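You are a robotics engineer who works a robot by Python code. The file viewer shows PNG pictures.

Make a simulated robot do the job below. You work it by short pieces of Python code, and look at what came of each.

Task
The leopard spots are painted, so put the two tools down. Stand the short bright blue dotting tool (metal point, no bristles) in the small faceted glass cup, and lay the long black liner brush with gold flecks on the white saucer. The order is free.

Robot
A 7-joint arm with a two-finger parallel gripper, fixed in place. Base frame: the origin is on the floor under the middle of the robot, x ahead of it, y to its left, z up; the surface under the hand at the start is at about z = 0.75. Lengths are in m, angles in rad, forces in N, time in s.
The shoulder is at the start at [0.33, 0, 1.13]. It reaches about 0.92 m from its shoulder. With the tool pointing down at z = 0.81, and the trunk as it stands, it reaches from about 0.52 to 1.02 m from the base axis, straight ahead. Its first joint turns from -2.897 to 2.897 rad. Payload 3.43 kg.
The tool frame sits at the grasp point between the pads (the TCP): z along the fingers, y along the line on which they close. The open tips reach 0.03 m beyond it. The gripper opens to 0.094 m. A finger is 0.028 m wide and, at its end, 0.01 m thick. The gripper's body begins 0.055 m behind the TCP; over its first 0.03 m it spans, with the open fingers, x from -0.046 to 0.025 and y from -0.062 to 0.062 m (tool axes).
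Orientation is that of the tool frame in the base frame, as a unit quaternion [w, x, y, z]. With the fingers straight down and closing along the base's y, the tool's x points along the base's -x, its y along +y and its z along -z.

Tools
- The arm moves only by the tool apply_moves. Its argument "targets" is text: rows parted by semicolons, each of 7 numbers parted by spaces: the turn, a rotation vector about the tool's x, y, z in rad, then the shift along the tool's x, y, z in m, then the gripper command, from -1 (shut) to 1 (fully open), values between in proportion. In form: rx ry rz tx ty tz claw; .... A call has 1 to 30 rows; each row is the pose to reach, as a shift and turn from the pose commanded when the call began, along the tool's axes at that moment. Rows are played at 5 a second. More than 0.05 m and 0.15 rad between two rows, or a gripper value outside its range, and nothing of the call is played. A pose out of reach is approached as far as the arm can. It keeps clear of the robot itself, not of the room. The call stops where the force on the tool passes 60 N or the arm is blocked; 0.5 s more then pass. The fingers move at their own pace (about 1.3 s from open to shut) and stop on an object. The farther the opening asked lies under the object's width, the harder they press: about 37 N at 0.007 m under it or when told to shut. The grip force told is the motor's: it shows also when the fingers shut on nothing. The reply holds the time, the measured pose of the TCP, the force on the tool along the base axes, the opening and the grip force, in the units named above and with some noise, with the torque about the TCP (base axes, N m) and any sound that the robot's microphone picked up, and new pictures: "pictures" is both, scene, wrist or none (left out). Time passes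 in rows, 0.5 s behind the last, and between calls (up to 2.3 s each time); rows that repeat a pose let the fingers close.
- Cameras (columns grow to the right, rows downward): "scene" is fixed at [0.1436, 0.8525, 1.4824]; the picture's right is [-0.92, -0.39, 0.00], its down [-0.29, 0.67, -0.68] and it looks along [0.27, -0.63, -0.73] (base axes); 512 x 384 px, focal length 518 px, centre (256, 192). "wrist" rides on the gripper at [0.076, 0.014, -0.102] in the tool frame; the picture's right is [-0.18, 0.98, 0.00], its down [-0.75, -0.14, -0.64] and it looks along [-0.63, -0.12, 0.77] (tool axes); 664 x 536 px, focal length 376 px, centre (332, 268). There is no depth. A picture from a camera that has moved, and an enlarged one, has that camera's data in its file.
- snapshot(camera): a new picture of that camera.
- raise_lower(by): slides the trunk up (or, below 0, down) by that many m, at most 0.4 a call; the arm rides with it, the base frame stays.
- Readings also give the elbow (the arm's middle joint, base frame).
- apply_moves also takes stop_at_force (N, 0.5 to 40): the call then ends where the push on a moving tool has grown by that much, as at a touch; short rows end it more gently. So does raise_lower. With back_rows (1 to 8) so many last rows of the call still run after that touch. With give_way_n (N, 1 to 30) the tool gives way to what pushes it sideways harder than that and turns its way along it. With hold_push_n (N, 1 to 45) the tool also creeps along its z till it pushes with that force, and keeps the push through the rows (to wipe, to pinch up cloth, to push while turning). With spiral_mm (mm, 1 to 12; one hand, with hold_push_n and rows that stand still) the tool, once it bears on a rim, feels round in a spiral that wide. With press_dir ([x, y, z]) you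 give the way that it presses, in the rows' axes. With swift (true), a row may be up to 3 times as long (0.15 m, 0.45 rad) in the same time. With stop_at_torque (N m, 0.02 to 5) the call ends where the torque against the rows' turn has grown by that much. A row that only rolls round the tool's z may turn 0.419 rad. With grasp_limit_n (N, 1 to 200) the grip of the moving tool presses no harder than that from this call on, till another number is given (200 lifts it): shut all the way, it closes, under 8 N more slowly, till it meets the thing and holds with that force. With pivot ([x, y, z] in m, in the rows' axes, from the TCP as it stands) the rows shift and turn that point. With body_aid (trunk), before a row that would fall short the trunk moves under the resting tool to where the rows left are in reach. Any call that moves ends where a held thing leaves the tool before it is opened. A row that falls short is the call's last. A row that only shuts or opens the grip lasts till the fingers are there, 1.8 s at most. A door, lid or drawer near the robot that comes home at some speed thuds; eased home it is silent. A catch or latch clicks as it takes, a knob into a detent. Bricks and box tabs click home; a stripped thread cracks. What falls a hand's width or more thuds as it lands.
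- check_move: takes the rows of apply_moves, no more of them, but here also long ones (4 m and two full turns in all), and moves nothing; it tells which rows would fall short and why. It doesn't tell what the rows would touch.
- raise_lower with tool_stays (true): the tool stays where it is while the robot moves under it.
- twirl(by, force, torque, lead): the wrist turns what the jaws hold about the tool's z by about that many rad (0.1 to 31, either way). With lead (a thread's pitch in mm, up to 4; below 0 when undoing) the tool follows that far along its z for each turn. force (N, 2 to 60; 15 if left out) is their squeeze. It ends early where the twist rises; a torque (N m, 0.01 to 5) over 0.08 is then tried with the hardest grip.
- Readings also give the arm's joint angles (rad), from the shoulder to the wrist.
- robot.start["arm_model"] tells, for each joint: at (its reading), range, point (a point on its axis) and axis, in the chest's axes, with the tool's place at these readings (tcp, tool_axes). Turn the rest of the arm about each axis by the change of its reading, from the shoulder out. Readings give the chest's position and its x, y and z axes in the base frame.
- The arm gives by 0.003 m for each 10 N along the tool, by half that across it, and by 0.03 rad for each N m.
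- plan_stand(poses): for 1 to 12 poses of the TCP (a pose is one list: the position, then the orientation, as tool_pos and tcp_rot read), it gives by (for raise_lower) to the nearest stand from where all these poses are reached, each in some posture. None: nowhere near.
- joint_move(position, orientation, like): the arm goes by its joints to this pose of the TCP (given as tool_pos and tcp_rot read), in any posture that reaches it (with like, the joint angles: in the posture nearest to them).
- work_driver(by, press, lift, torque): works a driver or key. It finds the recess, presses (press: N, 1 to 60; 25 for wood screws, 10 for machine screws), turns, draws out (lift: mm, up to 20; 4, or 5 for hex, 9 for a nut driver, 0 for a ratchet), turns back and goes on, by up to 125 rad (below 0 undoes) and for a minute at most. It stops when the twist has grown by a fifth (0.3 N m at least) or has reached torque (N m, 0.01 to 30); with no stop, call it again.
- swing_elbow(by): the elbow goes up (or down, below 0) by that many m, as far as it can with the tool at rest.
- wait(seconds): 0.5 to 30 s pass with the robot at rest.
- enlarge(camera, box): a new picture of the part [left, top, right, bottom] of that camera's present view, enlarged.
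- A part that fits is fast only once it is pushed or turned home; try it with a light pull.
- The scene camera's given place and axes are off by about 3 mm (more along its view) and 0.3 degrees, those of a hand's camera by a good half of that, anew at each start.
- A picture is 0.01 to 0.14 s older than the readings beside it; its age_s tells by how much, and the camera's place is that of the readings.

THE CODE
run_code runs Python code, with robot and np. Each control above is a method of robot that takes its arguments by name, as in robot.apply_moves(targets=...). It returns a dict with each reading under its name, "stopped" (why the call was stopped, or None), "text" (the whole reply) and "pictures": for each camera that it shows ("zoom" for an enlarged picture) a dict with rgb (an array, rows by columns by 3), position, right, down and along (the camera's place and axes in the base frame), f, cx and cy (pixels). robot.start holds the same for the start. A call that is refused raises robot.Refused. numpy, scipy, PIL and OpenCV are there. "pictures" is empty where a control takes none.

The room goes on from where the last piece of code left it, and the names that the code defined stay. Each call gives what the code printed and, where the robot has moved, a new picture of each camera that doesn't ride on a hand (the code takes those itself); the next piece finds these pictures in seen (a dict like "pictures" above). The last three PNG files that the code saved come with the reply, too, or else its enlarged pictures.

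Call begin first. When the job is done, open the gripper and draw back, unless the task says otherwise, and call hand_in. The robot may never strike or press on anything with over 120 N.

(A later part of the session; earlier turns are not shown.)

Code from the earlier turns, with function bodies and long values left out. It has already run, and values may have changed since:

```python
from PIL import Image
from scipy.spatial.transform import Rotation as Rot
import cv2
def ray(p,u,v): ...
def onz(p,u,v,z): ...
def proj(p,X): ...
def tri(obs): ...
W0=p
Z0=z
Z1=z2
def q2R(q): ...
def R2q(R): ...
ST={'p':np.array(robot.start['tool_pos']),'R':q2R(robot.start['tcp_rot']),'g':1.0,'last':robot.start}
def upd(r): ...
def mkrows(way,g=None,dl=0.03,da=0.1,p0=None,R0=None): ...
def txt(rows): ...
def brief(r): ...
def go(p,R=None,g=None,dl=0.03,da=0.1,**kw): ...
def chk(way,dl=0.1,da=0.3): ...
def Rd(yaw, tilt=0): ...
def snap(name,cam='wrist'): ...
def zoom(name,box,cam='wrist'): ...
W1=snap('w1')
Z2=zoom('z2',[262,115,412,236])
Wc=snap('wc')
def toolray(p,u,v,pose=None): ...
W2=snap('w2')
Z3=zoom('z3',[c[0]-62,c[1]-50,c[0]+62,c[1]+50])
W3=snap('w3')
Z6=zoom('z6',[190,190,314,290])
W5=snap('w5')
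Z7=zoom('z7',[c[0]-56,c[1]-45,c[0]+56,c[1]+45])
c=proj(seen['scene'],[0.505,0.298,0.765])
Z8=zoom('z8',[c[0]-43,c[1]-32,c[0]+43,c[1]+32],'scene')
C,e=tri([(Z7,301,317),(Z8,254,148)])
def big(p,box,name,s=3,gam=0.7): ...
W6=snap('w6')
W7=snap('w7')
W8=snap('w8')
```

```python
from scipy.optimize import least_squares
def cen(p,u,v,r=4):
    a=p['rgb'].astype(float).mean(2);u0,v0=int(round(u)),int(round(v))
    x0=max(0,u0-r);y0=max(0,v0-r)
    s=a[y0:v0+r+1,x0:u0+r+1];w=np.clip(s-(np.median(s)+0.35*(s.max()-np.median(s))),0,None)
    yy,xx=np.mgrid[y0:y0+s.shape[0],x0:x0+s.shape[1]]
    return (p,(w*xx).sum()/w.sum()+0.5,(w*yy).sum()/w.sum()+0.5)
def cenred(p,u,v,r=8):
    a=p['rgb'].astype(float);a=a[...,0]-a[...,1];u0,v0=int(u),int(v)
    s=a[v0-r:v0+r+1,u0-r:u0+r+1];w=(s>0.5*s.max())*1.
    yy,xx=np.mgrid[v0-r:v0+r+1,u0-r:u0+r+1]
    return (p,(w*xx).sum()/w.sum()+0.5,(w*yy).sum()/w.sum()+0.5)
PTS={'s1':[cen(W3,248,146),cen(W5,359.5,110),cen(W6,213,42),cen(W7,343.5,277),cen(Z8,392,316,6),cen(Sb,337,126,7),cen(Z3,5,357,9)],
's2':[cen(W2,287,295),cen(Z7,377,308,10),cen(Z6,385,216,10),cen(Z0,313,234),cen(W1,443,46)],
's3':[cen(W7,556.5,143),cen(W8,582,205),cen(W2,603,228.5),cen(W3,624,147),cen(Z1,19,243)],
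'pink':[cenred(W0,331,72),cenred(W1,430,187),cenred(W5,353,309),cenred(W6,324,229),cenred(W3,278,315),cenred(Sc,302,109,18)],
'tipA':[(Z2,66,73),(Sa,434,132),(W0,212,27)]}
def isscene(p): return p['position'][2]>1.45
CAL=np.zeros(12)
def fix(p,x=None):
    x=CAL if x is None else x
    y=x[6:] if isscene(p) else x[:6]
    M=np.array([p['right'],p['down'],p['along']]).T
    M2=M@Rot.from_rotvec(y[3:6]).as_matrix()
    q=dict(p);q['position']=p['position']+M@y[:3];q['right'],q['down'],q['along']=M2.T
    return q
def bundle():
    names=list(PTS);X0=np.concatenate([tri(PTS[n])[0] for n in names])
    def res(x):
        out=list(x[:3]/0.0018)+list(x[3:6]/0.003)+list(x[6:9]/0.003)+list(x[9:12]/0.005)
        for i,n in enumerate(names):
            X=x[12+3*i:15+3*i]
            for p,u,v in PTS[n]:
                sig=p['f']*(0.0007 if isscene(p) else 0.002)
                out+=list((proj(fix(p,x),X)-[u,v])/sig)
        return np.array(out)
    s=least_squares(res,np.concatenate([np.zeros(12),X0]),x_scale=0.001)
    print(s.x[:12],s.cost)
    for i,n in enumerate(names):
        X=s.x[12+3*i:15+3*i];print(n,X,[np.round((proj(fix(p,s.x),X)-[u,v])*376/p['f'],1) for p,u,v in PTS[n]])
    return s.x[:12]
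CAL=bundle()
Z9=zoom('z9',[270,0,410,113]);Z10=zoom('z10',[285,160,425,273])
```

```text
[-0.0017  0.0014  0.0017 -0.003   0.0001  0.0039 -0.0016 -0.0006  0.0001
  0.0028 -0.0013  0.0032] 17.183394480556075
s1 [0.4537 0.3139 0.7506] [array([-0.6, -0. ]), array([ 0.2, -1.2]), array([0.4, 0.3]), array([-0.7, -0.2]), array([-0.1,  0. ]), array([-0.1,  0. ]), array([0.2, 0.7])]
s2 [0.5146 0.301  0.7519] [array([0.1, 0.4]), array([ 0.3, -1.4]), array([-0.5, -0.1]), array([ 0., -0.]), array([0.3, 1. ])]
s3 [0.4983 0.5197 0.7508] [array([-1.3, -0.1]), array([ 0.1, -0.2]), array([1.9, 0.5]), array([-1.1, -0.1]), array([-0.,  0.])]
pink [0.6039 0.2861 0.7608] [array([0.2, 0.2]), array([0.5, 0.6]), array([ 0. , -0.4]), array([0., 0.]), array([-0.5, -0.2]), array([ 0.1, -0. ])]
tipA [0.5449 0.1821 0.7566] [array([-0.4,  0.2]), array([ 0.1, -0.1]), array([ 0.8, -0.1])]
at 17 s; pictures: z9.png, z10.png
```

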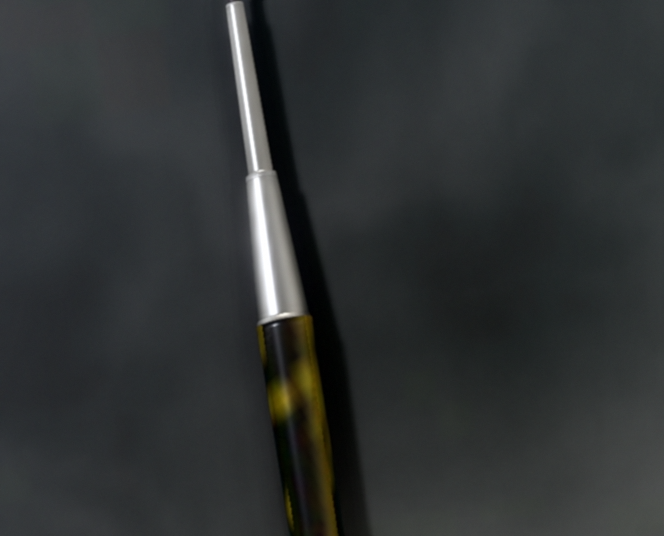

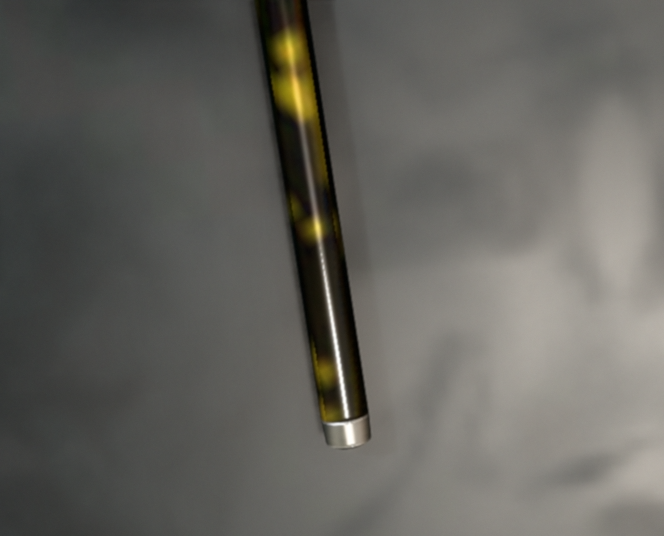

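```python
zb=0.754
butt=onz(fix(Z10),348,443,zb);fer=onz(fix(Z9),283,319,zb);fer2=onz(fix(Z9),261,172,zb);fer3=onz(fix(Z9),234,3,zb)
print(butt,fer,fer2,fer3,onz(fix(Z1),231,148,zb),onz(fix(Z1),305,291,zb),onz(fix(Z1),338,355,zb))
ub=(fer3-butt)/np.linalg.norm(fer3-butt);print(np.degrees(np.arctan2(ub[1],ub[0])),[(np.round((X-butt)@ub,4)) for X in (fer,fer2,fer3,onz(fix(Z1),338,355,zb))])
print('dia',np.linalg.norm(onz(fix(Z9),258,323,zb)-onz(fix(Z9),312,315,zb)),np.linalg.norm(onz(fix(Z10),322,423,zb)-onz(fix(Z10),369,416,zb)))
def outline(p,seed,thr):
    a=p['rgb'].astype(float).mean(2);m=(a>thr).astype(np.uint8)
    m=cv2.morphologyEx(m,cv2.MORPH_OPEN,np.ones((5,5),np.uint8))
    n,l=cv2.connectedComponents(m);mm=(l==l[seed[1],seed[0]]).astype(np.uint8)
    c=max(cv2.findContours(mm,cv2.RETR_EXTERNAL,cv2.CHAIN_APPROX_NONE)[0],key=len)[:,0,:]+0.5
    return c
obs=[(Sc,outline(Sc,(260,230),110)),(Wc,outline(Wc,(490,120),110)),(W6,outline(W6,(350,150),110))]
def resS(x):
    out=[]
    for p,c in obs:
        q=fix(p)
        for u,v in c[::6]:
            X=onz(q,u,v,x[2]);out.append(np.linalg.norm(X[:2]-x[:2])-x[3])
    return np.array(out)
s=least_squares(resS,[0.594,0.326,0.766,0.056],loss='cauchy',f_scale=0.0005);print('saucer',s.x,np.median(abs(s.fun)))
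SAU=s.x
```

```text
[0.3994 0.3951 0.754 ] [0.3064 0.4798 0.754 ] [0.2935 0.4916 0.754 ] [0.2794 0.5043 0.754 ] [0.399  0.3954 0.754 ] [0.3061 0.4795 0.754 ] [0.2697 0.5125 0.754 ]
137.7081733303041 [np.float64(0.1258), np.float64(0.1432), np.float64(0.1623), np.float64(0.1749)]
dia 0.007322563652403203 0.007429471917257681
saucer [0.5977 0.3247 0.7674 0.0609] 0.00033171045424399553
at 17 s; pictures: none, as the robot has not moved
```

```python
def gw(w): return w/0.094*2-1
def still(n=2,g=None,**kw):
    if g is not None: ST['g']=g
    r=robot.apply_moves(targets='; '.join(['0 0 0 0 0 0 %.4f'%ST['g']]*n),**kw);upd(r);brief(r);return r
Gb=butt+ub*0.073;yb=np.degrees(np.arctan2(-ub[1],-ub[0]));print(Gb,yb)
r=go([Gb[0],Gb[1],0.83],Rd(yb,0),g=gw(0.03),dl=0.02,da=0.07)
r=go([Gb[0],Gb[1],0.80],Rd(yb,0),dl=0.01)
W9=snap('w9')
Z11=zoom('z11',[195,235,285,320],'scene')
def intool(X): return ST['R'].T@(np.array(X)-ST['p'])
print(intool(Gb),proj(fix(W9),Gb),proj(fix(W9),fer),proj(fix(W9),butt))
```

```text
[0.3454 0.4443 0.754 ] -42.29182666969591
t 18.3 pos [0.3462, 0.4437, 0.8299] q [0.0, 0.361, 0.933, 0.0] F [-0.9, -0.5, -0.5] T [-0.01, -0.03, 0.02] open 0.03 gf 0.0 stop None
   J [-2.436, 1.477, 1.766, 1.756, -1.438, -1.398, 1.398] elbow [0.0731, 0.2671, 1.0983] chest z 1.1379
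   >> joints allow a turn about the tool's z of: [1.571, -4.538]
t 19.3 pos [0.3446, 0.4445, 0.8002] q [0.002, 0.361, 0.932, -0.003] F [0.4, -0.3, 1.3] T [0.0, 0.0, -0.01] open 0.03 gf 0.1 stop None
   J [-2.431, 1.428, 1.801, 1.721, -1.398, -1.37, 1.417] elbow [0.0748, 0.2664, 1.0778] chest z 1.1379
   >> joints allow a turn about the tool's z of: [1.571, -4.712]
[-0.0005  0.0005  0.0462] [339.8357 179.2078] [312.7587  41.2438] [363.0022 296.9363]
at 19 s; pictures: scene, w9.png, z11.png
```

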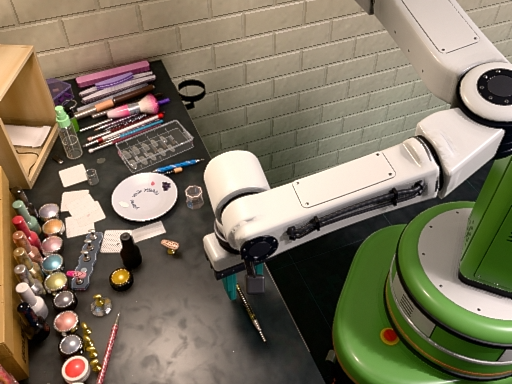

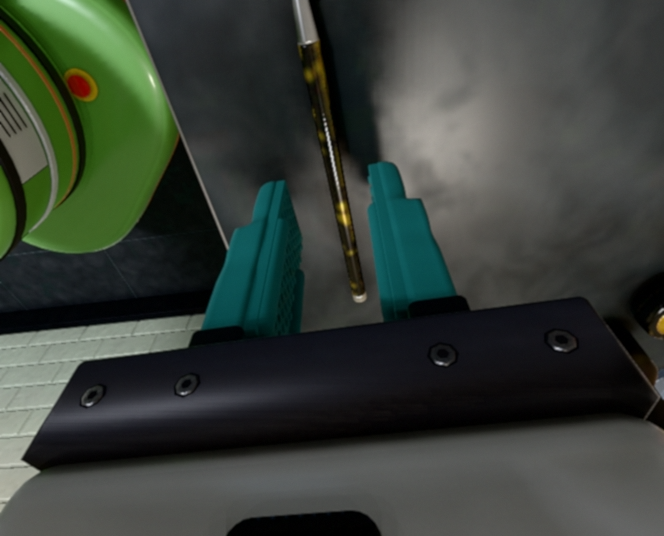

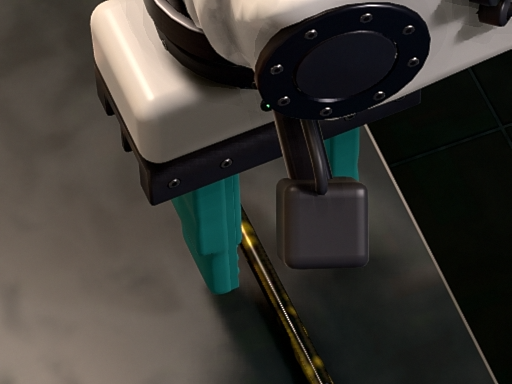

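```python
b1=onz(fix(W9),309,43,zb);b0=onz(fix(W9),360,300,zb);print(intool(b1),intool(b0))
ub2=(b1-b0)/np.linalg.norm(b1-b0);Gb=b0+ub2*0.073;print(Gb)
r=go([Gb[0],Gb[1],0.786],Rd(yb,0),dl=0.005)
r=go([Gb[0],Gb[1],0.777],Rd(yb,0),dl=0.0006,stop_at_force=3)
W10=snap('w10')
```

```text
[ 0.052  -0.0009  0.0459] [-0.0755 -0.0014  0.0467]
[0.3458 0.4417 0.754 ]
t 20.2 pos [0.345, 0.4418, 0.7873] q [-0.002, 0.36, 0.933, 0.0] F [0.3, 0.1, -0.1] T [-0.03, 0.05, -0.01] open 0.03 gf 0.1 stop None
   J [-2.431, 1.408, 1.819, 1.723, -1.365, -1.354, 1.403] elbow [0.0771, 0.2669, 1.069] chest z 1.1379
   >> joints allow a turn about the tool's z of: [1.571, -4.712]
t 23.3 pos [0.3456, 0.4411, 0.7796] q [-0.002, 0.36, 0.933, 0.0] F [0.1, -0.5, 1.5] T [-0.02, 0.0, 0.02] open 0.0301 gf 0.2 stop stopped in row 13: the force on the tool changed by as much as was asked; the commanded pose now lies on the row's line, as far along as the tool got
   J [-2.428, 1.398, 1.826, 1.716, -1.354, -1.347, 1.405] elbow [0.0788, 0.2678, 1.0658] chest z 1.1379
   >> joints allow a turn about the tool's z of: [1.571, -4.712]
   >> stopped in row 13: the force on the tool changed by as much as was asked; the commanded pose now lies on the row's line, as far along as the tool got
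at 23 s; pictures: scene, w10.png
```

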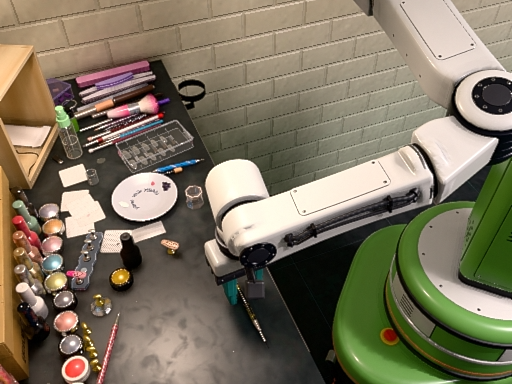

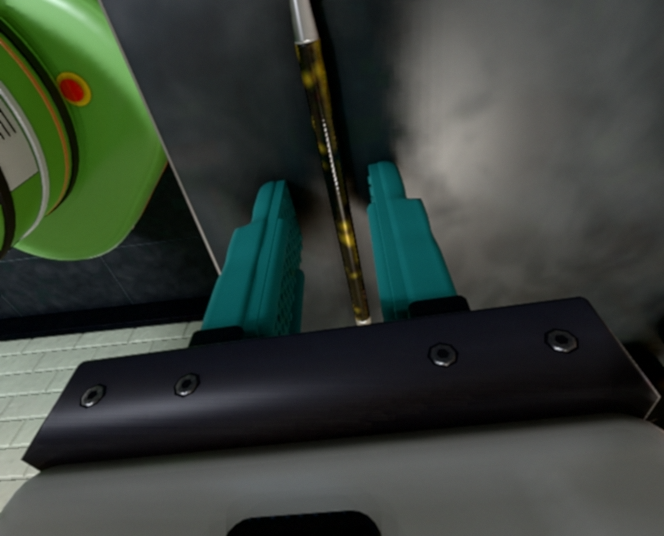

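```python
def rel(d,g=None,n=1,rv=(0,0,0),**kw):
    # shift d in base axes
    if g is not None: ST['g']=g
    t=ST['R'].T@np.array(d,float);w=ST['R'].T@np.array(rv,float)
    rows=[list(w*i/n)+list(t*i/n)+[ST['g']] for i in range(1,n+1)]
    r=robot.apply_moves(targets=txt(rows),**kw);upd(r);brief(r);return r
r=rel([0,0,0.001])
r=still(2)
r=still(6,g=-1,grasp_limit_n=15)
r=rel([0,0,0.03],n=6)
W11=snap('w11')
Z12=zoom('z12',[195,235,295,345],'scene')
```

```text
t 23.7 pos [0.3451, 0.4428, 0.78] q [-0.002, 0.36, 0.933, 0.0] F [-1.3, 0.3, 0.7] T [-0.03, -0.01, 0.0] open 0.03 gf 0.0 stop None
   J [-2.428, 1.4, 1.826, 1.717, -1.356, -1.347, 1.403] elbow [0.0788, 0.2678, 1.0658] chest z 1.1378
   >> joints allow a turn about the tool's z of: [1.571, -4.712]
t 24.2 pos [0.3451, 0.4428, 0.7802] q [-0.002, 0.36, 0.933, 0.001] F [-0.6, 0.4, -0.1] T [0.02, 0.01, 0.01] open 0.03 gf 0.1 stop None
   J [-2.429, 1.4, 1.826, 1.717, -1.356, -1.347, 1.403] elbow [0.0761, 0.2634, 1.0675] chest z 1.1379
   >> mean force: [0.09, 0.06, 0.01]
   >> joints allow a turn about the tool's z of: [1.571, -4.712]
t 27.0 pos [0.3467, 0.4412, 0.7805] q [-0.002, 0.36, 0.933, 0.0] F [0.6, 0.5, 1.0] T [-0.03, 0.0, 0.03] open 0.006 gf 31.8 stop None
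   J [-2.428, 1.398, 1.824, 1.717, -1.354, -1.349, 1.403] elbow [0.0792, 0.2625, 1.066] chest z 1.1379
   >> mean force: [-0.07, 0.04, 0.17]
   >> joints allow a turn about the tool's z of: [1.571, -4.712]
t 28.6 pos [0.3462, 0.4396, 0.8103] q [-0.002, 0.36, 0.933, 0.0] F [0.1, -0.1, -1.1] T [-0.02, -0.01, 0.0] open 0.006 gf 32.6 stop None
   J [-2.436, 1.438, 1.78, 1.747, -1.396, -1.391, 1.398] elbow [0.0764, 0.2636, 1.083] chest z 1.1379
   >> joints allow a turn about the tool's z of: [1.571, -4.712]
at 29 s; pictures: scene, w11.png, z12.png
```

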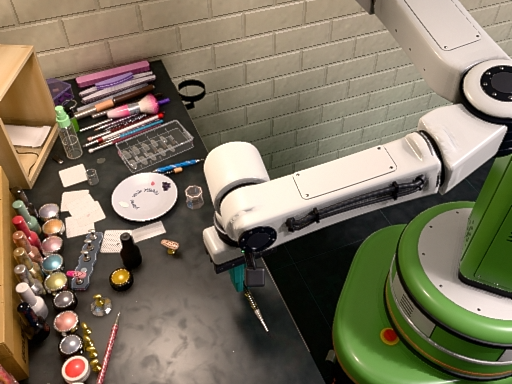

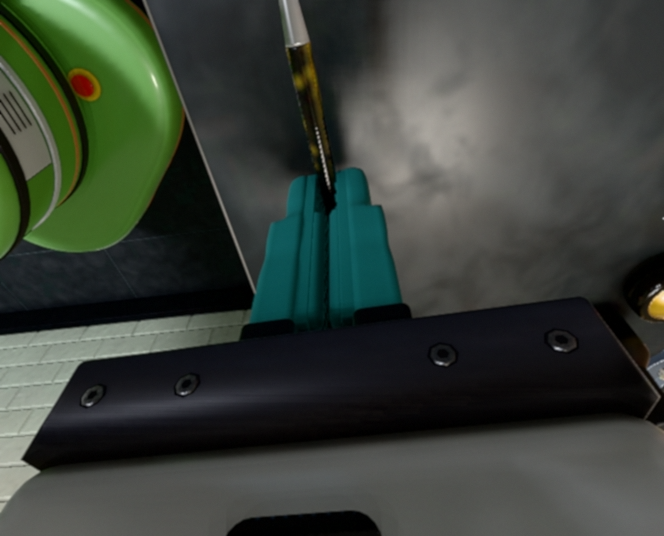

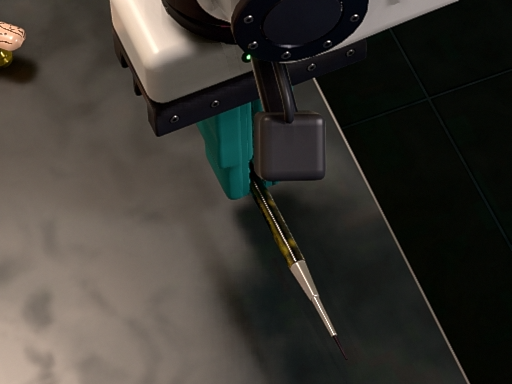

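```python
F,e=tri([(fix(W11),298,45),(fix(Z12),297,263)]);print('ferrule in tool',intool(F),e)
T=onz(fix(Z12),346,359,0.784);print('tip in tool',intool(T))
r=go([0.346,0.44,0.89],Rd(yb,0),dl=0.015)
yp=-30
hp=np.array([np.cos(np.radians(yp)),np.sin(np.radians(yp)),0])
Pp=np.array([SAU[0],SAU[1],0])+hp*0.004
r=go([Pp[0],Pp[1],0.89],Rd(yp,0),dl=0.015)
W12=snap('w12')
Z13=zoom('z13',[95,140,225,250],'scene')
```

```text
ferrule in tool [0.0574 0.0001 0.0236] [array([2. , 0.4]), array([ 1.5, -0.1])]
tip in tool [0.1056 0.0006 0.0267]
t 30.2 pos [0.3448, 0.4419, 0.8903] q [0.001, 0.36, 0.933, 0.005] F [0.5, 0.9, -0.6] T [-0.04, 0.04, 0.0] open 0.006 gf 31.8 stop None
   J [-2.457, 1.527, 1.663, 1.799, -1.506, -1.484, 1.391] elbow [0.067, 0.2654, 1.1254] chest z 1.1441
   >> joints allow a turn about the tool's z of: [1.571, -4.363]
t 34.4 pos [0.6005, 0.32, 0.8912] q [-0.001, 0.259, 0.966, -0.002] F [0.5, -0.1, 0.1] T [-0.01, 0.03, -0.02] open 0.006 gf 32.2 stop None
   J [-1.822, 1.466, 1.63, 1.873, -1.457, -1.55, 0.471] elbow [0.2785, 0.3688, 1.1058] chest z 1.1499
   >> joints allow a turn about the tool's z of: [2.443, -3.491]
at 34 s; pictures: scene, w12.png, z13.png
```

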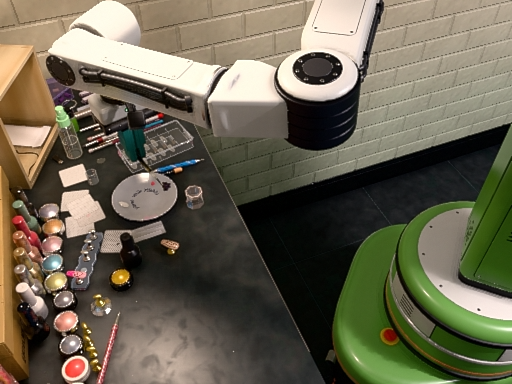

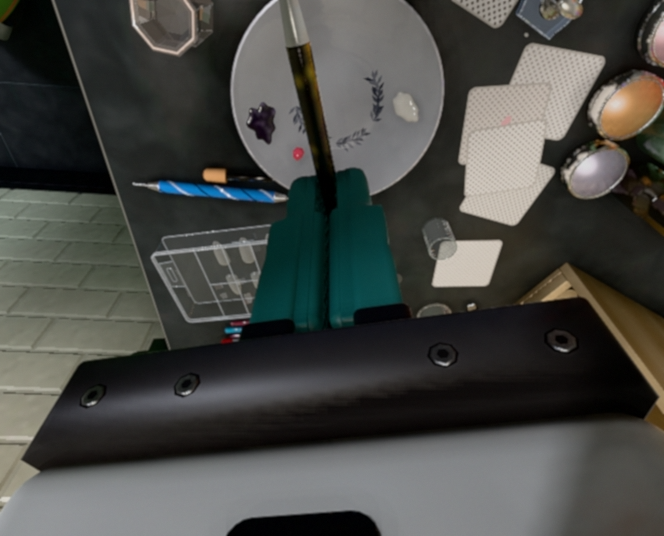

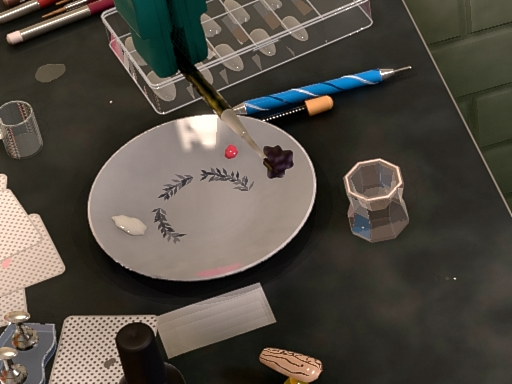

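```python
Pp=np.array([SAU[0],SAU[1],0])+hp*0.007
r=go([Pp[0],Pp[1],0.81],Rd(yp,0),dl=0.01)
r=still(3)
W13=snap('w13')
Z14=zoom('z14',[95,155,205,245],'scene')
def overlay(p,pts,name):
    im=p['rgb'].copy();q=fix(p)
    for X in pts:
        u,v=proj(q,X);cv2.circle(im,(int(u),int(v)),2,(0,255,0),-1)
    Image.fromarray(im).save(name+'.png')
ring=[[SAU[0]+SAU[3]*np.cos(a),SAU[1]+SAU[3]*np.sin(a),SAU[2]] for a in np.linspace(0,6.283,37)]
overlay(W13,ring,'w13');overlay(Z14,ring,'z14')
print(intool([SAU[0],SAU[1],SAU[2]]))
```

```text
t 36.6 pos [0.6041, 0.3221, 0.8098] q [0.002, 0.261, 0.965, 0.0] F [-0.3, -0.2, 0.6] T [-0.04, 0.0, -0.04] open 0.006 gf 32.2 stop None
   J [-1.815, 1.353, 1.752, 1.805, -1.318, -1.447, 0.501] elbow [0.2821, 0.3576, 1.0623] chest z 1.1506
   >> joints allow a turn about the tool's z of: [2.443, -3.665]
t 37.2 pos [0.6043, 0.3219, 0.8101] q [0.002, 0.261, 0.965, 0.0] F [-0.8, 0.7, 0.0] T [0.03, -0.02, 0.03] open 0.006 gf 31.7 stop None
   J [-1.815, 1.353, 1.751, 1.805, -1.318, -1.447, 0.501] elbow [0.2821, 0.3576, 1.0623] chest z 1.1505
   >> mean force: [0.12, -0.06, -0.04]
   >> joints allow a turn about the tool's z of: [2.443, -3.665]
[ 0.0073 -0.0009  0.0426]
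at 37 s; pictures: scene, w13.png, z14.png
```

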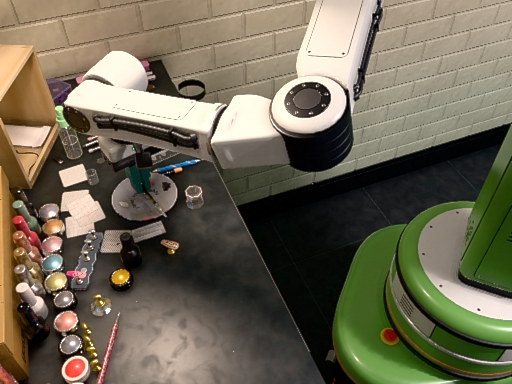

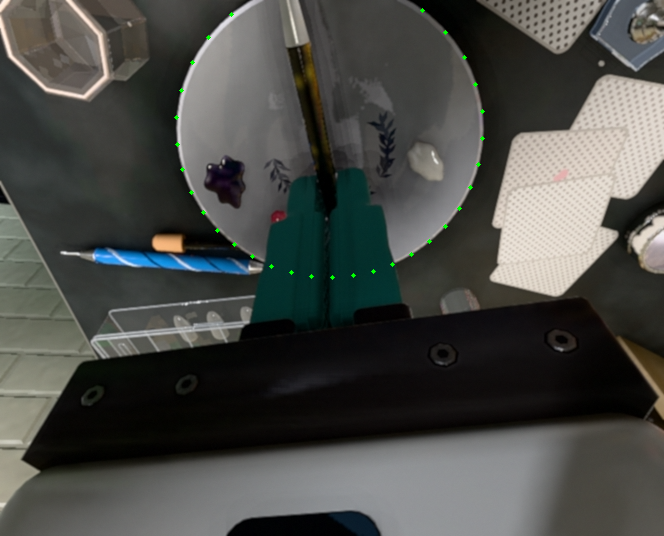

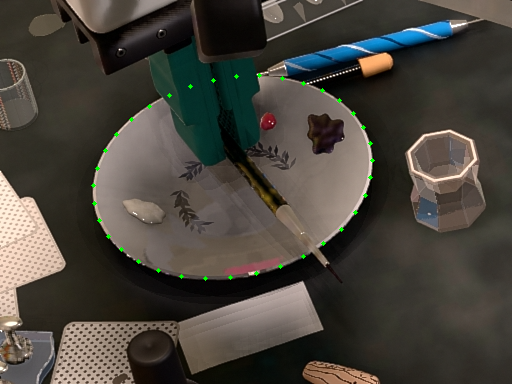

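```python
r=go([Pp[0],Pp[1],0.802],Rd(yp,0),dl=0.003)
r=rel([0,0,-0.008],n=20,stop_at_force=1.5)
r=still(4)
W14=snap('w14')
Z15=zoom('z15',[95,155,205,245],'scene')
```

```text
t 38.1 pos [0.6033, 0.3219, 0.8013] q [0.002, 0.261, 0.965, 0.0] F [-0.1, -0.4, 0.3] T [-0.02, 0.02, 0.01] open 0.006 gf 32.3 stop None
   J [-1.815, 1.34, 1.763, 1.798, -1.304, -1.436, 0.506] elbow [0.2796, 0.3578, 1.0601] chest z 1.1505
   >> joints allow a turn about the tool's z of: [2.443, -3.84]
t 41.9 pos [0.6051, 0.3215, 0.7964] q [0.001, 0.261, 0.965, 0.0] F [-0.2, 0.0, 1.3] T [-0.04, 0.03, 0.0] open 0.006 gf 31.9 stop stopped in row 16: the force on the tool changed by as much as was asked; the commanded pose now lies on the row's line, as far along as the tool got
   J [-1.813, 1.333, 1.768, 1.792, -1.295, -1.433, 0.506] elbow [0.2785, 0.3555, 1.0558] chest z 1.1505
   >> joints allow a turn about the tool's z of: [2.443, -3.84]
   >> stopped in row 16: the force on the tool changed by as much as was asked; the commanded pose now lies on the row's line, as far along as the tool got
t 42.8 pos [0.6051, 0.3216, 0.7964] q [0.001, 0.261, 0.965, 0.0] F [0.0, -0.8, 0.8] T [-0.01, 0.07, 0.01] open 0.006 gf 31.9 stop None
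   J [-1.813, 1.332, 1.768, 1.792, -1.295, -1.433, 0.506] elbow [0.2785, 0.3555, 1.0558] chest z 1.1505
   >> mean force: [-0.13, -0.36, 1.04]
   >> joints allow a turn about the tool's z of: [2.443, -3.84]
at 43 s; pictures: scene, w14.png, z15.png
```

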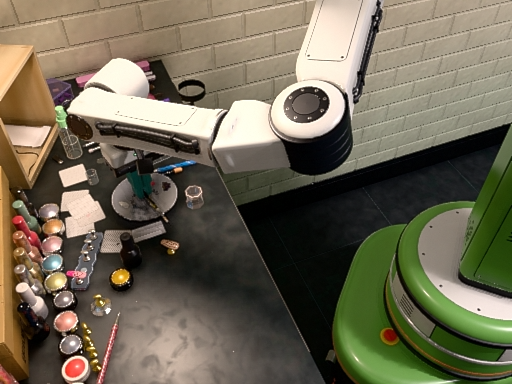

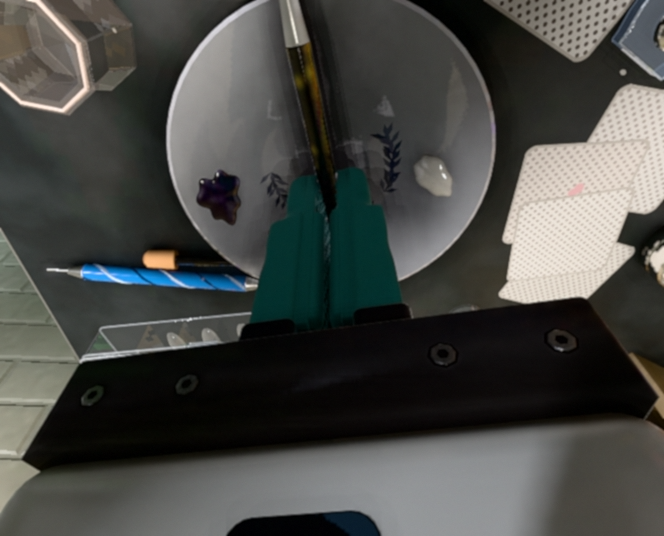

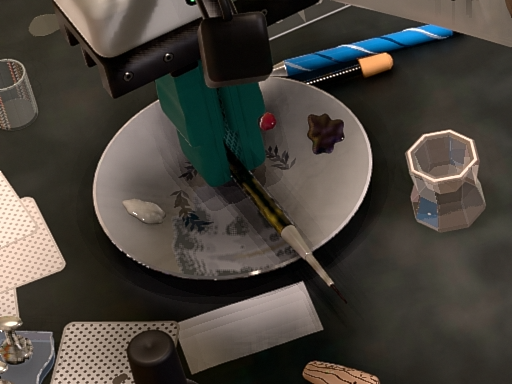

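```python
rows=[[0,0,0,0,0,0,gw(w)] for w in (0.010,0.010,0.010,0.011,0.012,0.013,0.014,0.015,0.016,0.016)]
ST['g']=gw(0.016)
r=robot.apply_moves(targets=txt(rows));upd(r);brief(r)
W15=snap('w15')
r=robot.wait(seconds=2);upd(r);brief(r)
W16=snap('w16')
Z16=zoom('z16',[95,155,205,245],'scene')
```

```text
t 45.0 pos [0.6046, 0.3215, 0.7966] q [0.002, 0.261, 0.965, -0.001] F [0.3, 0.1, -0.4] T [-0.01, 0.01, -0.01] open 0.0162 gf 0.2 stop None
   J [-1.815, 1.332, 1.768, 1.792, -1.295, -1.433, 0.506] elbow [0.2785, 0.3555, 1.0558] chest z 1.1505
   >> mean force: [-0.13, -0.01, 0.18]
   >> joints allow a turn about the tool's z of: [2.443, -3.84]
t 47.0 pos [0.6047, 0.3217, 0.7963] q [0.002, 0.261, 0.965, -0.001] F [0.1, -0.7, 0.8] T [-0.01, 0.0, 0.01] open 0.0162 gf 0.1 stop None
   J [-1.815, 1.332, 1.768, 1.792, -1.295, -1.433, 0.508] elbow [0.2785, 0.3555, 1.0558] chest z 1.1505
   >> mean force: [0.17, 0.15, -0.21]
at 47 s; pictures: scene, w15.png, w16.png, z16.png
```

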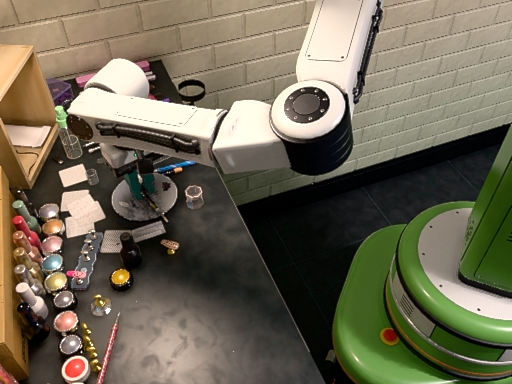

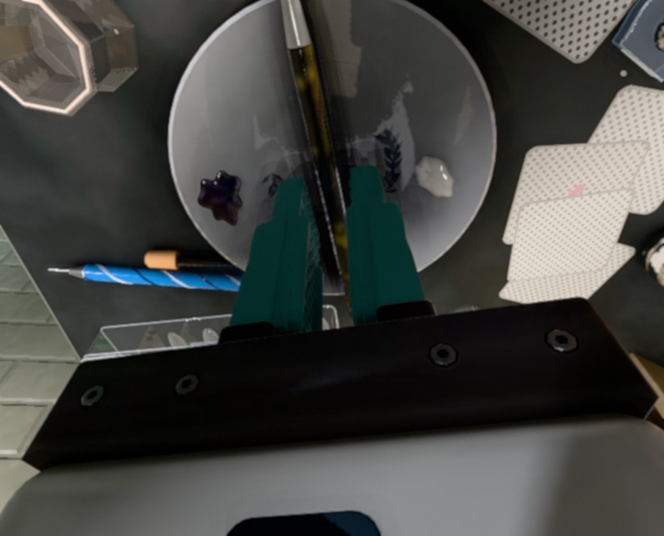

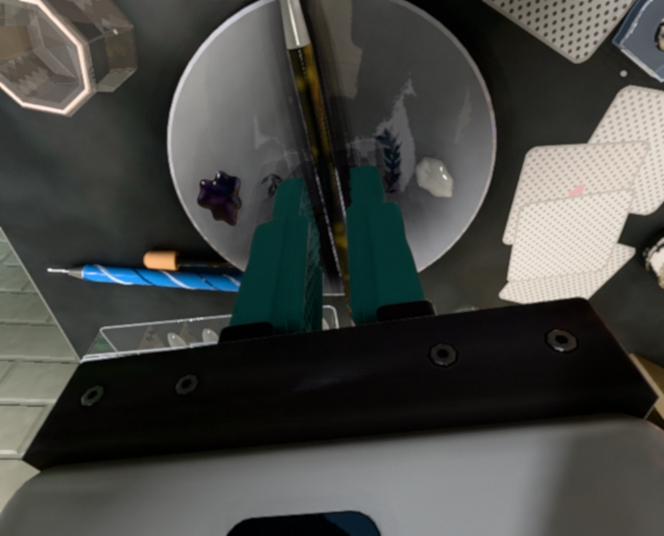

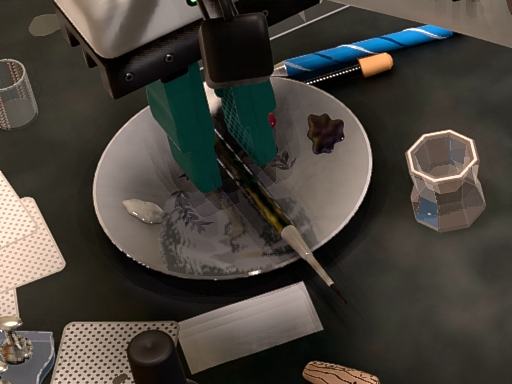

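```python
r=still(2,g=gw(0.026))
r=rel([0,0,0.03],n=8)
r=rel([0,0,0.06],n=5)
W17=snap('w17')
A=onz(fix(Z2),66,73,0.754);B=onz(fix(Z2),614,479,0.754);print(A,B,np.linalg.norm(A-B))
ud=(B-A)/np.linalg.norm(B-A);yd=np.degrees(np.arctan2(ud[1],ud[0]));print(yd)
Gd=A+ud*0.032
r=go([Gd[0],Gd[1],0.885],Rd(yd,0),dl=0.015,da=0.07)
r=go([Gd[0],Gd[1],0.83],Rd(yd,0),dl=0.015,da=0.07)
W18=snap('w18')
Z17=zoom('z17',[95,140,225,250],'scene')
for h in (-34,146):
  print(h);chk([([Gd[0],Gd[1],0.92],Rd(yd,0)),([0.50,0.30,0.92],Rd(h,-50)),([0.50,0.30,0.84],Rd(h,-50))],da=0.2)
```

```text
t 48.0 pos [0.6049, 0.3219, 0.7966] q [0.002, 0.261, 0.965, -0.001] F [0.7, 0.0, 0.6] T [0.01, 0.01, 0.02] open 0.0261 gf 0.1 stop None
   J [-1.815, 1.332, 1.768, 1.791, -1.295, -1.433, 0.508] elbow [0.2785, 0.3555, 1.0558] chest z 1.1505
   >> mean force: [0.0, -0.06, 0.01]
   >> joints allow a turn about the tool's z of: [2.443, -3.84]
t 49.9 pos [0.6042, 0.3223, 0.8265] q [0.001, 0.261, 0.965, -0.001] F [0.3, -0.2, 0.2] T [-0.04, 0.02, -0.02] open 0.0261 gf 0.1 stop None
   J [-1.817, 1.368, 1.721, 1.82, -1.339, -1.475, 0.496] elbow [0.2767, 0.3602, 1.0721] chest z 1.1505
   >> joints allow a turn about the tool's z of: [2.443, -3.665]
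t 51.3 pos [0.6055, 0.3222, 0.8868] q [0.001, 0.261, 0.965, -0.001] F [-0.2, -1.1, -0.2] T [0.04, 0.03, 0.01] open 0.0261 gf 0.1 stop None
   J [-1.819, 1.452, 1.632, 1.864, -1.443, -1.543, 0.476] elbow [0.2732, 0.3675, 1.1061] chest z 1.1507
   >> joints allow a turn about the tool's z of: [2.443, -3.491]
[0.5452 0.1819 0.754 ] [0.6312 0.2621 0.754 ] 0.11757422562851755
42.998801743814845
t 55.6 pos [0.5687, 0.2026, 0.8839] q [0.0, -0.368, 0.93, 0.001] F [0.4, 0.4, 0.5] T [-0.03, -0.01, 0.02] open 0.0261 gf 0.1 stop None
   J [-1.817, 1.339, 1.616, 2.231, -1.358, -1.679, -1.162] elbow [0.2799, 0.36, 1.0632] chest z 1.1497
   >> joints allow a turn about the tool's z of: [4.189, -1.92]
t 56.7 pos [0.5681, 0.204, 0.8314] q [0.0, -0.367, 0.93, 0.0] F [0.1, 0.0, 0.3] T [0.01, 0.02, -0.01] open 0.0261 gf 0.0 stop None
   J [-1.84, 1.264, 1.733, 2.19, -1.229, -1.621, -1.119] elbow [0.2714, 0.3486, 1.0336] chest z 1.1497
   >> joints allow a turn about the tool's z of: [3.665, -2.094]
-34
would fall short: row 7, 8, 9, 10 (row 7: the arm would meet the robot's body; short by 0.014 m and 0.192 rad; another posture of the arm reaches the last pose; with body_aid the robot looks for a place from which the rows are in reach)
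146
every row is in reach
at 57 s; pictures: scene, w17.png, w18.png, z17.png
```

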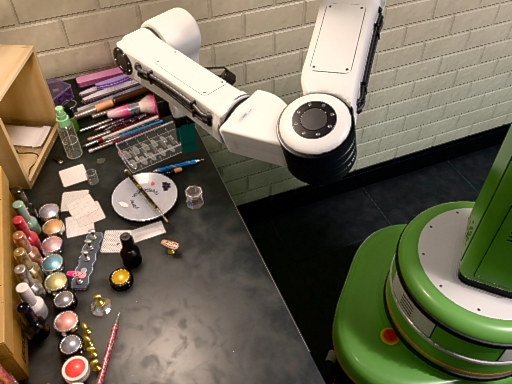

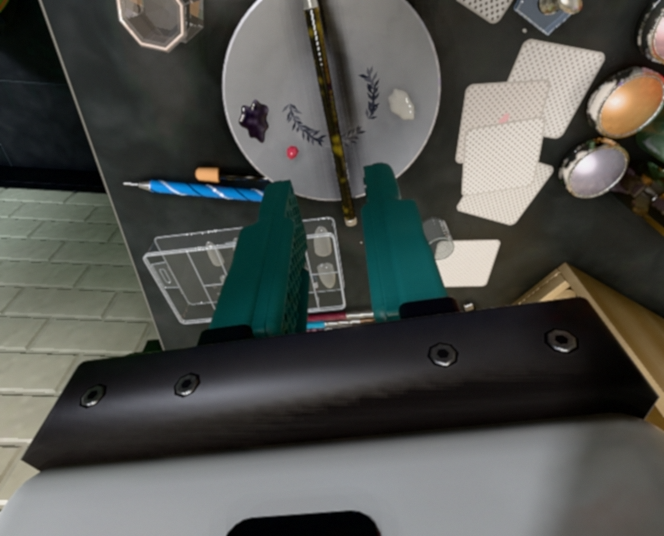

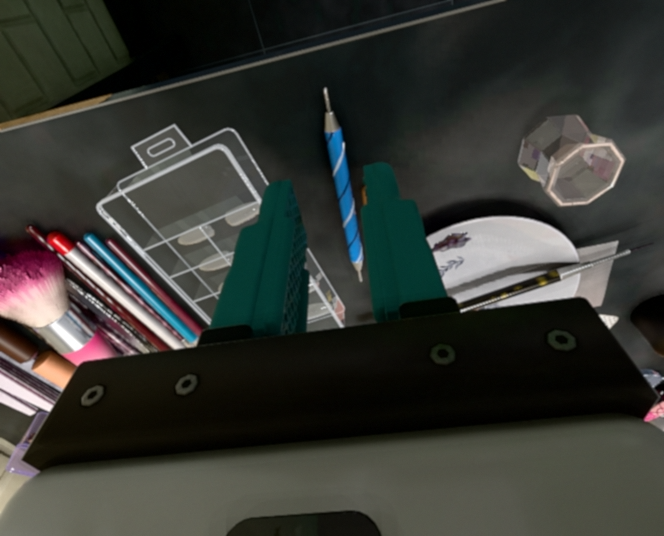

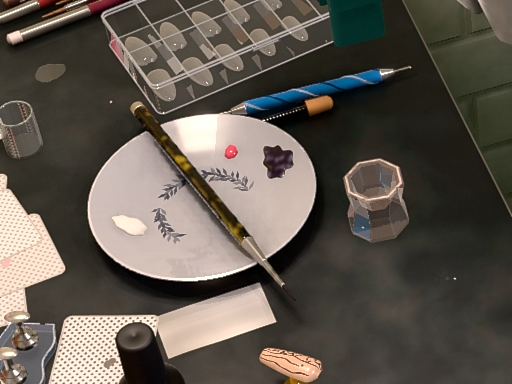

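```python
Z18=zoom('z18',[270,75,410,188]);Z19=zoom('z19',[285,180,425,293])
for h in (101,146,191,-169,-124,-79):
  for t in (-50,-90):
    print(h,t,end=': ')
    way=[([Gd[0],Gd[1],0.92],Rd(yd,0))]+[([0.52,0.28,0.92],Rd(hh,0)) for hh in np.linspace(yd,h,4)[1:]]+[([0.50,0.30,0.92],Rd(h,t)),([0.50,0.30,0.84],Rd(h,t))]
    r=robot.check_move(targets=txt(mkrows(way,dl=0.1,da=0.3)));print(r['text'][:260])
```

```text
101 -50: every row is in reach
101 -90: every row is in reach
146 -50: every row is in reach
146 -90: every row is in reach
191 -50: would fall short: row 9, 10, 11 (row 9: joint 6, 7 at its end (1 is at the shoulder); short by 0.001 m and 0.07 rad; another posture of the arm reaches the last pose; with body_aid the robot looks for a place from which the rows are in reach)
191 -90: would fall short: row 9, 10, 11, 12 (row 9: joint 6, 7 at its end (1 is at the shoulder); short by 0.001 m and 0.07 rad; another posture of the arm reaches the last pose; with body_aid the robot looks for a place from which the rows are in reach)
-169 -50: would fall short: row 14, 15, 16, 17 (row 14: joint 6, 7 at its end (1 is at the shoulder); short by 0.001 m and 0.838 rad; another posture of the arm reaches the last pose; with body_aid the robot looks for a place from which the rows are in reach)
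-169 -90: would fall short: row 14, 15, 16, 17, 18 (row 14: joint 6, 7 at its end (1 is at the shoulder); short by 0.001 m and 0.838 rad; another posture of the arm reaches the last pose; with body_aid the robot looks for a place from which the rows are in reach)
-124 -50: would fall short: row 16, 17 (row 16: joint 4 at its end (1 is at the shoulder); short by 0.007 m and 0.262 rad; another posture of the arm reaches the last pose; with body_aid the robot looks for a place from which the rows are in reach)
-124 -90: would fall short: row 16, 17, 18, 19, 20 (row 16: joint 4 at its end (1 is at the shoulder); short by 0.003 m and 0.192 rad; another posture of the arm reaches the last pose; with body_aid the robot looks for a place from which the rows are in reach)
-79 -50: every row is in reach
-79 -90: would fall short: row 14, 15, 16, 17 (row 14: the arm would meet the robot's body; short by 0.005 m and 0.332 rad; another posture of the arm reaches the last pose; with body_aid the robot looks for a place from which the rows are in reach)
at 57 s; pictures: scene, z18.png, z19.png
```

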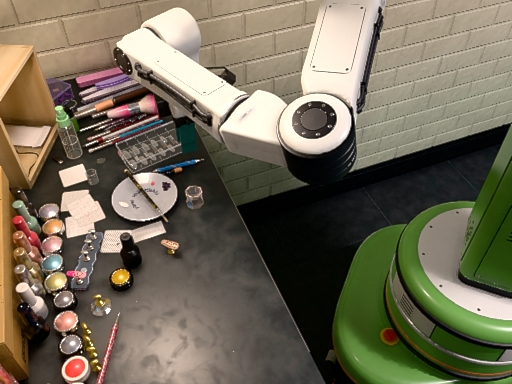

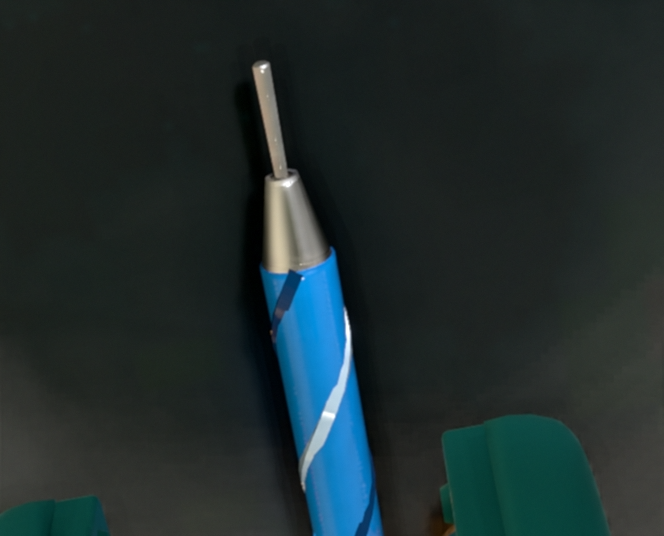

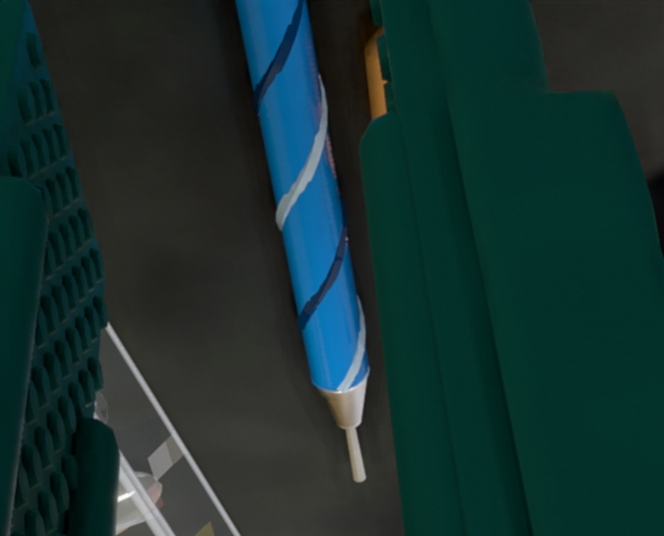

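```python
A=onz(fix(Z18),262,64,0.754);B=onz(fix(Z19),360,481,0.754);print(A,B,np.linalg.norm(A-B))
ud=(B-A)/np.linalg.norm(B-A);yd=np.degrees(np.arctan2(ud[1],ud[0]));print(yd)
print('body starts',(onz(fix(Z18),297,258,0.754)-A)@ud,'dia',np.linalg.norm(onz(fix(Z18),260,266,0.754)-onz(fix(Z18),335,248,0.754)))
Gd=A+ud*0.032
yg=yd-180
pre=[([Gd[0],Gd[1],0.88],Rd(yd,0)),([Gd[0],Gd[1],0.88],Rd(yd-90,0)),([Gd[0],Gd[1],0.88],Rd(yg,0)),([Gd[0],Gd[1],0.78],Rd(yg,0)),([Gd[0],Gd[1],0.92],Rd(yg,0))]
for h in (11,56,-34):
  for t in (45,75):
    print(h,t,end=': ')
    hv=np.array([np.cos(np.radians(h)),np.sin(np.radians(h)),0])
    Pq=np.array([0.51,0.294,0.843])+hv*(0.033 if t==45 else -0.003)
    way=pre+[([0.55,0.27,0.92],Rd(-60,0)),([0.55,0.29,0.92],Rd(h,0)),(Pq+[0,0,0.07],Rd(h,t)),(Pq,Rd(h,t))]
    rows=mkrows(way,dl=0.2,da=0.5)
    r=robot.check_move(targets=txt(rows));print(len(rows),r['text'][:260])
```

```text
[0.5463 0.1847 0.754 ] [0.6326 0.265  0.754 ] 0.11793341134959813
42.94771911424546
body starts 0.0184999200777607 dia 0.00775503457628858
11 45: 20 would fall short: row 9, 10, 11, 12 (row 9: joint 6, 7 at its end (1 is at the shoulder); short by 0.002 m and 1.134 rad; another posture of the arm reaches the last pose; with body_aid the robot looks for a place from which the rows are in reach)
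11 75: 21 would fall short: row 9, 10, 11, 12, 20, 21 (row 9: joint 6, 7 at its end (1 is at the shoulder); short by 0.002 m and 1.134 rad; another posture of the arm reaches the last pose; with body_aid the robot looks for a place from which the rows are in reach)
56 45: 22 would fall short: row 9, 10, 11, 12 (row 9: joint 6, 7 at its end (1 is at the shoulder); short by 0.002 m and 1.134 rad; another posture of the arm reaches the last pose; with body_aid the robot looks for a place from which the rows are in reach)
56 75: 23 would fall short: row 9, 10, 11, 12, 21, 22, 23 (row 9: joint 6, 7 at its end (1 is at the shoulder); short by 0.002 m and 1.134 rad; another posture of the arm reaches the last pose; with body_aid the robot looks for a place from which the rows are in reach)
-34 45: 18 would fall short: row 9, 10, 11, 12 (row 9: joint 6, 7 at its end (1 is at the shoulder); short by 0.002 m and 1.134 rad; another posture of the arm reaches the last pose; with body_aid the robot looks for a place from which the rows are in reach)
-34 75: 19 would fall short: row 9, 10, 11, 12 (row 9: joint 6, 7 at its end (1 is at the shoulder); short by 0.002 m and 1.134 rad; another posture of the arm reaches the last pose; with body_aid the robot looks for a place from which the rows are in reach)
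at 57 s; pictures: scene
```

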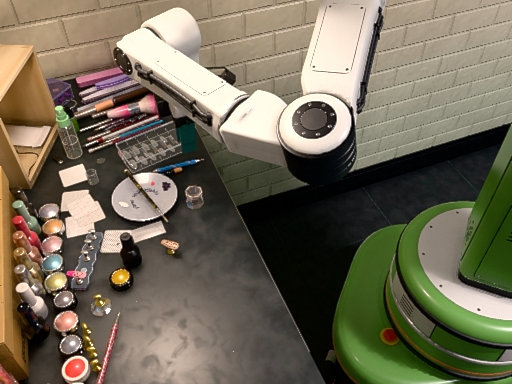

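```python
r=go([Gd[0],Gd[1],0.88],Rd(yd,0),dl=0.015)
r=go([Gd[0],Gd[1],0.88],Rd(yd-90,0))
r=go([Gd[0],Gd[1],0.88],Rd(yg,0))
W19=snap('w19')
pre=[([Gd[0],Gd[1],0.78],Rd(yg,0)),([Gd[0],Gd[1],0.92],Rd(yg,0))]
chk(pre)
for h in (11,-34):
  for t in (45,60):
    print(h,t,end=': ')
    hv=np.array([np.cos(np.radians(h)),np.sin(np.radians(h)),0])
    Pq=np.array([0.51,0.294,0.843])+hv*(0.033 if t==45 else 0.012)
    way=pre+[([0.55,0.27,0.92],Rd(-60,0)),([0.55,0.29,0.92],Rd(h,0)),(Pq+[0,0,0.07],Rd(h,t)),(Pq,Rd(h,t))]
    rows=mkrows(way,dl=0.2,da=0.5)
    r=robot.check_move(targets=txt(rows));print(len(rows),r['text'][:260])
```

```text
t 57.9 pos [0.5702, 0.2051, 0.8787] q [0.0, -0.367, 0.93, 0.0] F [-0.3, -0.1, 0.3] T [-0.02, -0.01, -0.02] open 0.0261 gf 0.0 stop None
   J [-1.82, 1.325, 1.632, 2.218, -1.339, -1.674, -1.145] elbow [0.275, 0.3558, 1.0594] chest z 1.1514
   >> joints allow a turn about the tool's z of: [4.189, -1.92]
t 61.6 pos [0.5699, 0.208, 0.8815] q [0.0, 0.402, 0.916, -0.001] F [-0.2, 0.0, 0.0] T [0.02, 0.03, 0.02] open 0.0261 gf 0.0 stop None
   J [-1.806, 1.461, 1.702, 2.211, -1.405, -1.534, 0.408] elbow [0.2791, 0.3705, 1.1024] chest z 1.1499
   >> joints allow a turn about the tool's z of: [2.618, -3.491]
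t 65.2 pos [0.5702, 0.2068, 0.8798] q [-0.001, 0.93, 0.368, -0.001] F [0.1, -0.1, 0.7] T [-0.03, -0.06, 0.03] open 0.0261 gf 0.1 stop None
   J [-1.784, 1.541, 1.777, 2.21, -1.424, -1.426, 1.95] elbow [0.2858, 0.3711, 1.1416] chest z 1.1567
   >> joints allow a turn about the tool's z of: [1.047, -5.061]
every row is in reach
11 45: 11 every row is in reach
11 60: 12 every row is in reach
-34 45: 9 every row is in reach
-34 60: 10 every row is in reach
at 65 s; pictures: scene, w19.png
```

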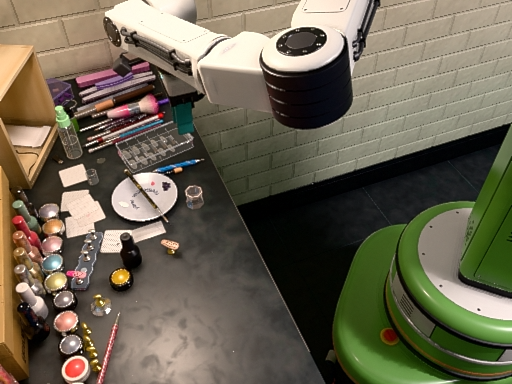

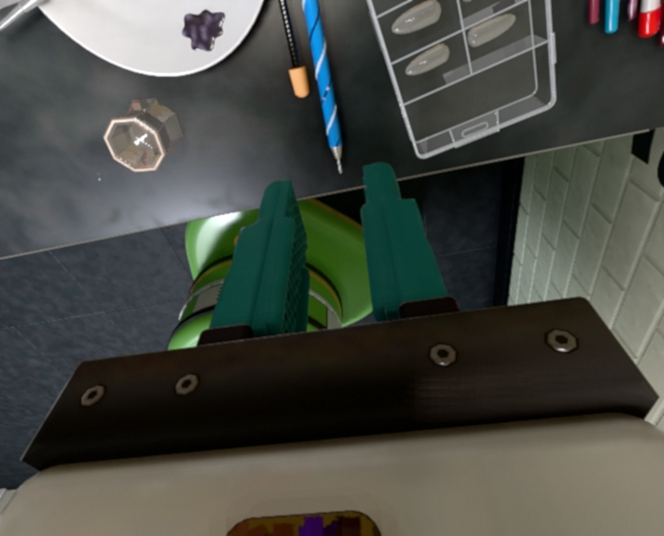

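```python
r=go([Gd[0],Gd[1],0.80],Rd(yg,0),g=gw(0.022),dl=0.012)
r=still(2)
W20=snap('w20')
Z20=zoom('z20',[245,90,415,227])
Z21=zoom('z21',[145,130,225,190],'scene')
```

```text
t 67.0 pos [0.5689, 0.206, 0.7987] q [0.0, 0.93, 0.368, -0.002] F [0.0, 0.0, 0.3] T [0.04, 0.01, 0.01] open 0.022 gf 0.1 stop None
   J [-1.773, 1.419, 1.936, 2.135, -1.243, -1.353, 1.963] elbow [0.2933, 0.3613, 1.0875] chest z 1.1567
   >> joints allow a turn about the tool's z of: [1.047, -5.236]
t 67.5 pos [0.569, 0.2061, 0.7984] q [-0.001, 0.93, 0.368, -0.001] F [0.4, 0.3, -0.3] T [-0.03, 0.04, 0.01] open 0.022 gf 0.1 stop None
   J [-1.773, 1.419, 1.937, 2.133, -1.243, -1.353, 1.963] elbow [0.2933, 0.3613, 1.0875] chest z 1.1567
   >> mean force: [-0.54, -0.07, 0.49]
   >> joints allow a turn about the tool's z of: [1.047, -5.236]
at 68 s; pictures: scene, w20.png, z20.png, z21.png
```

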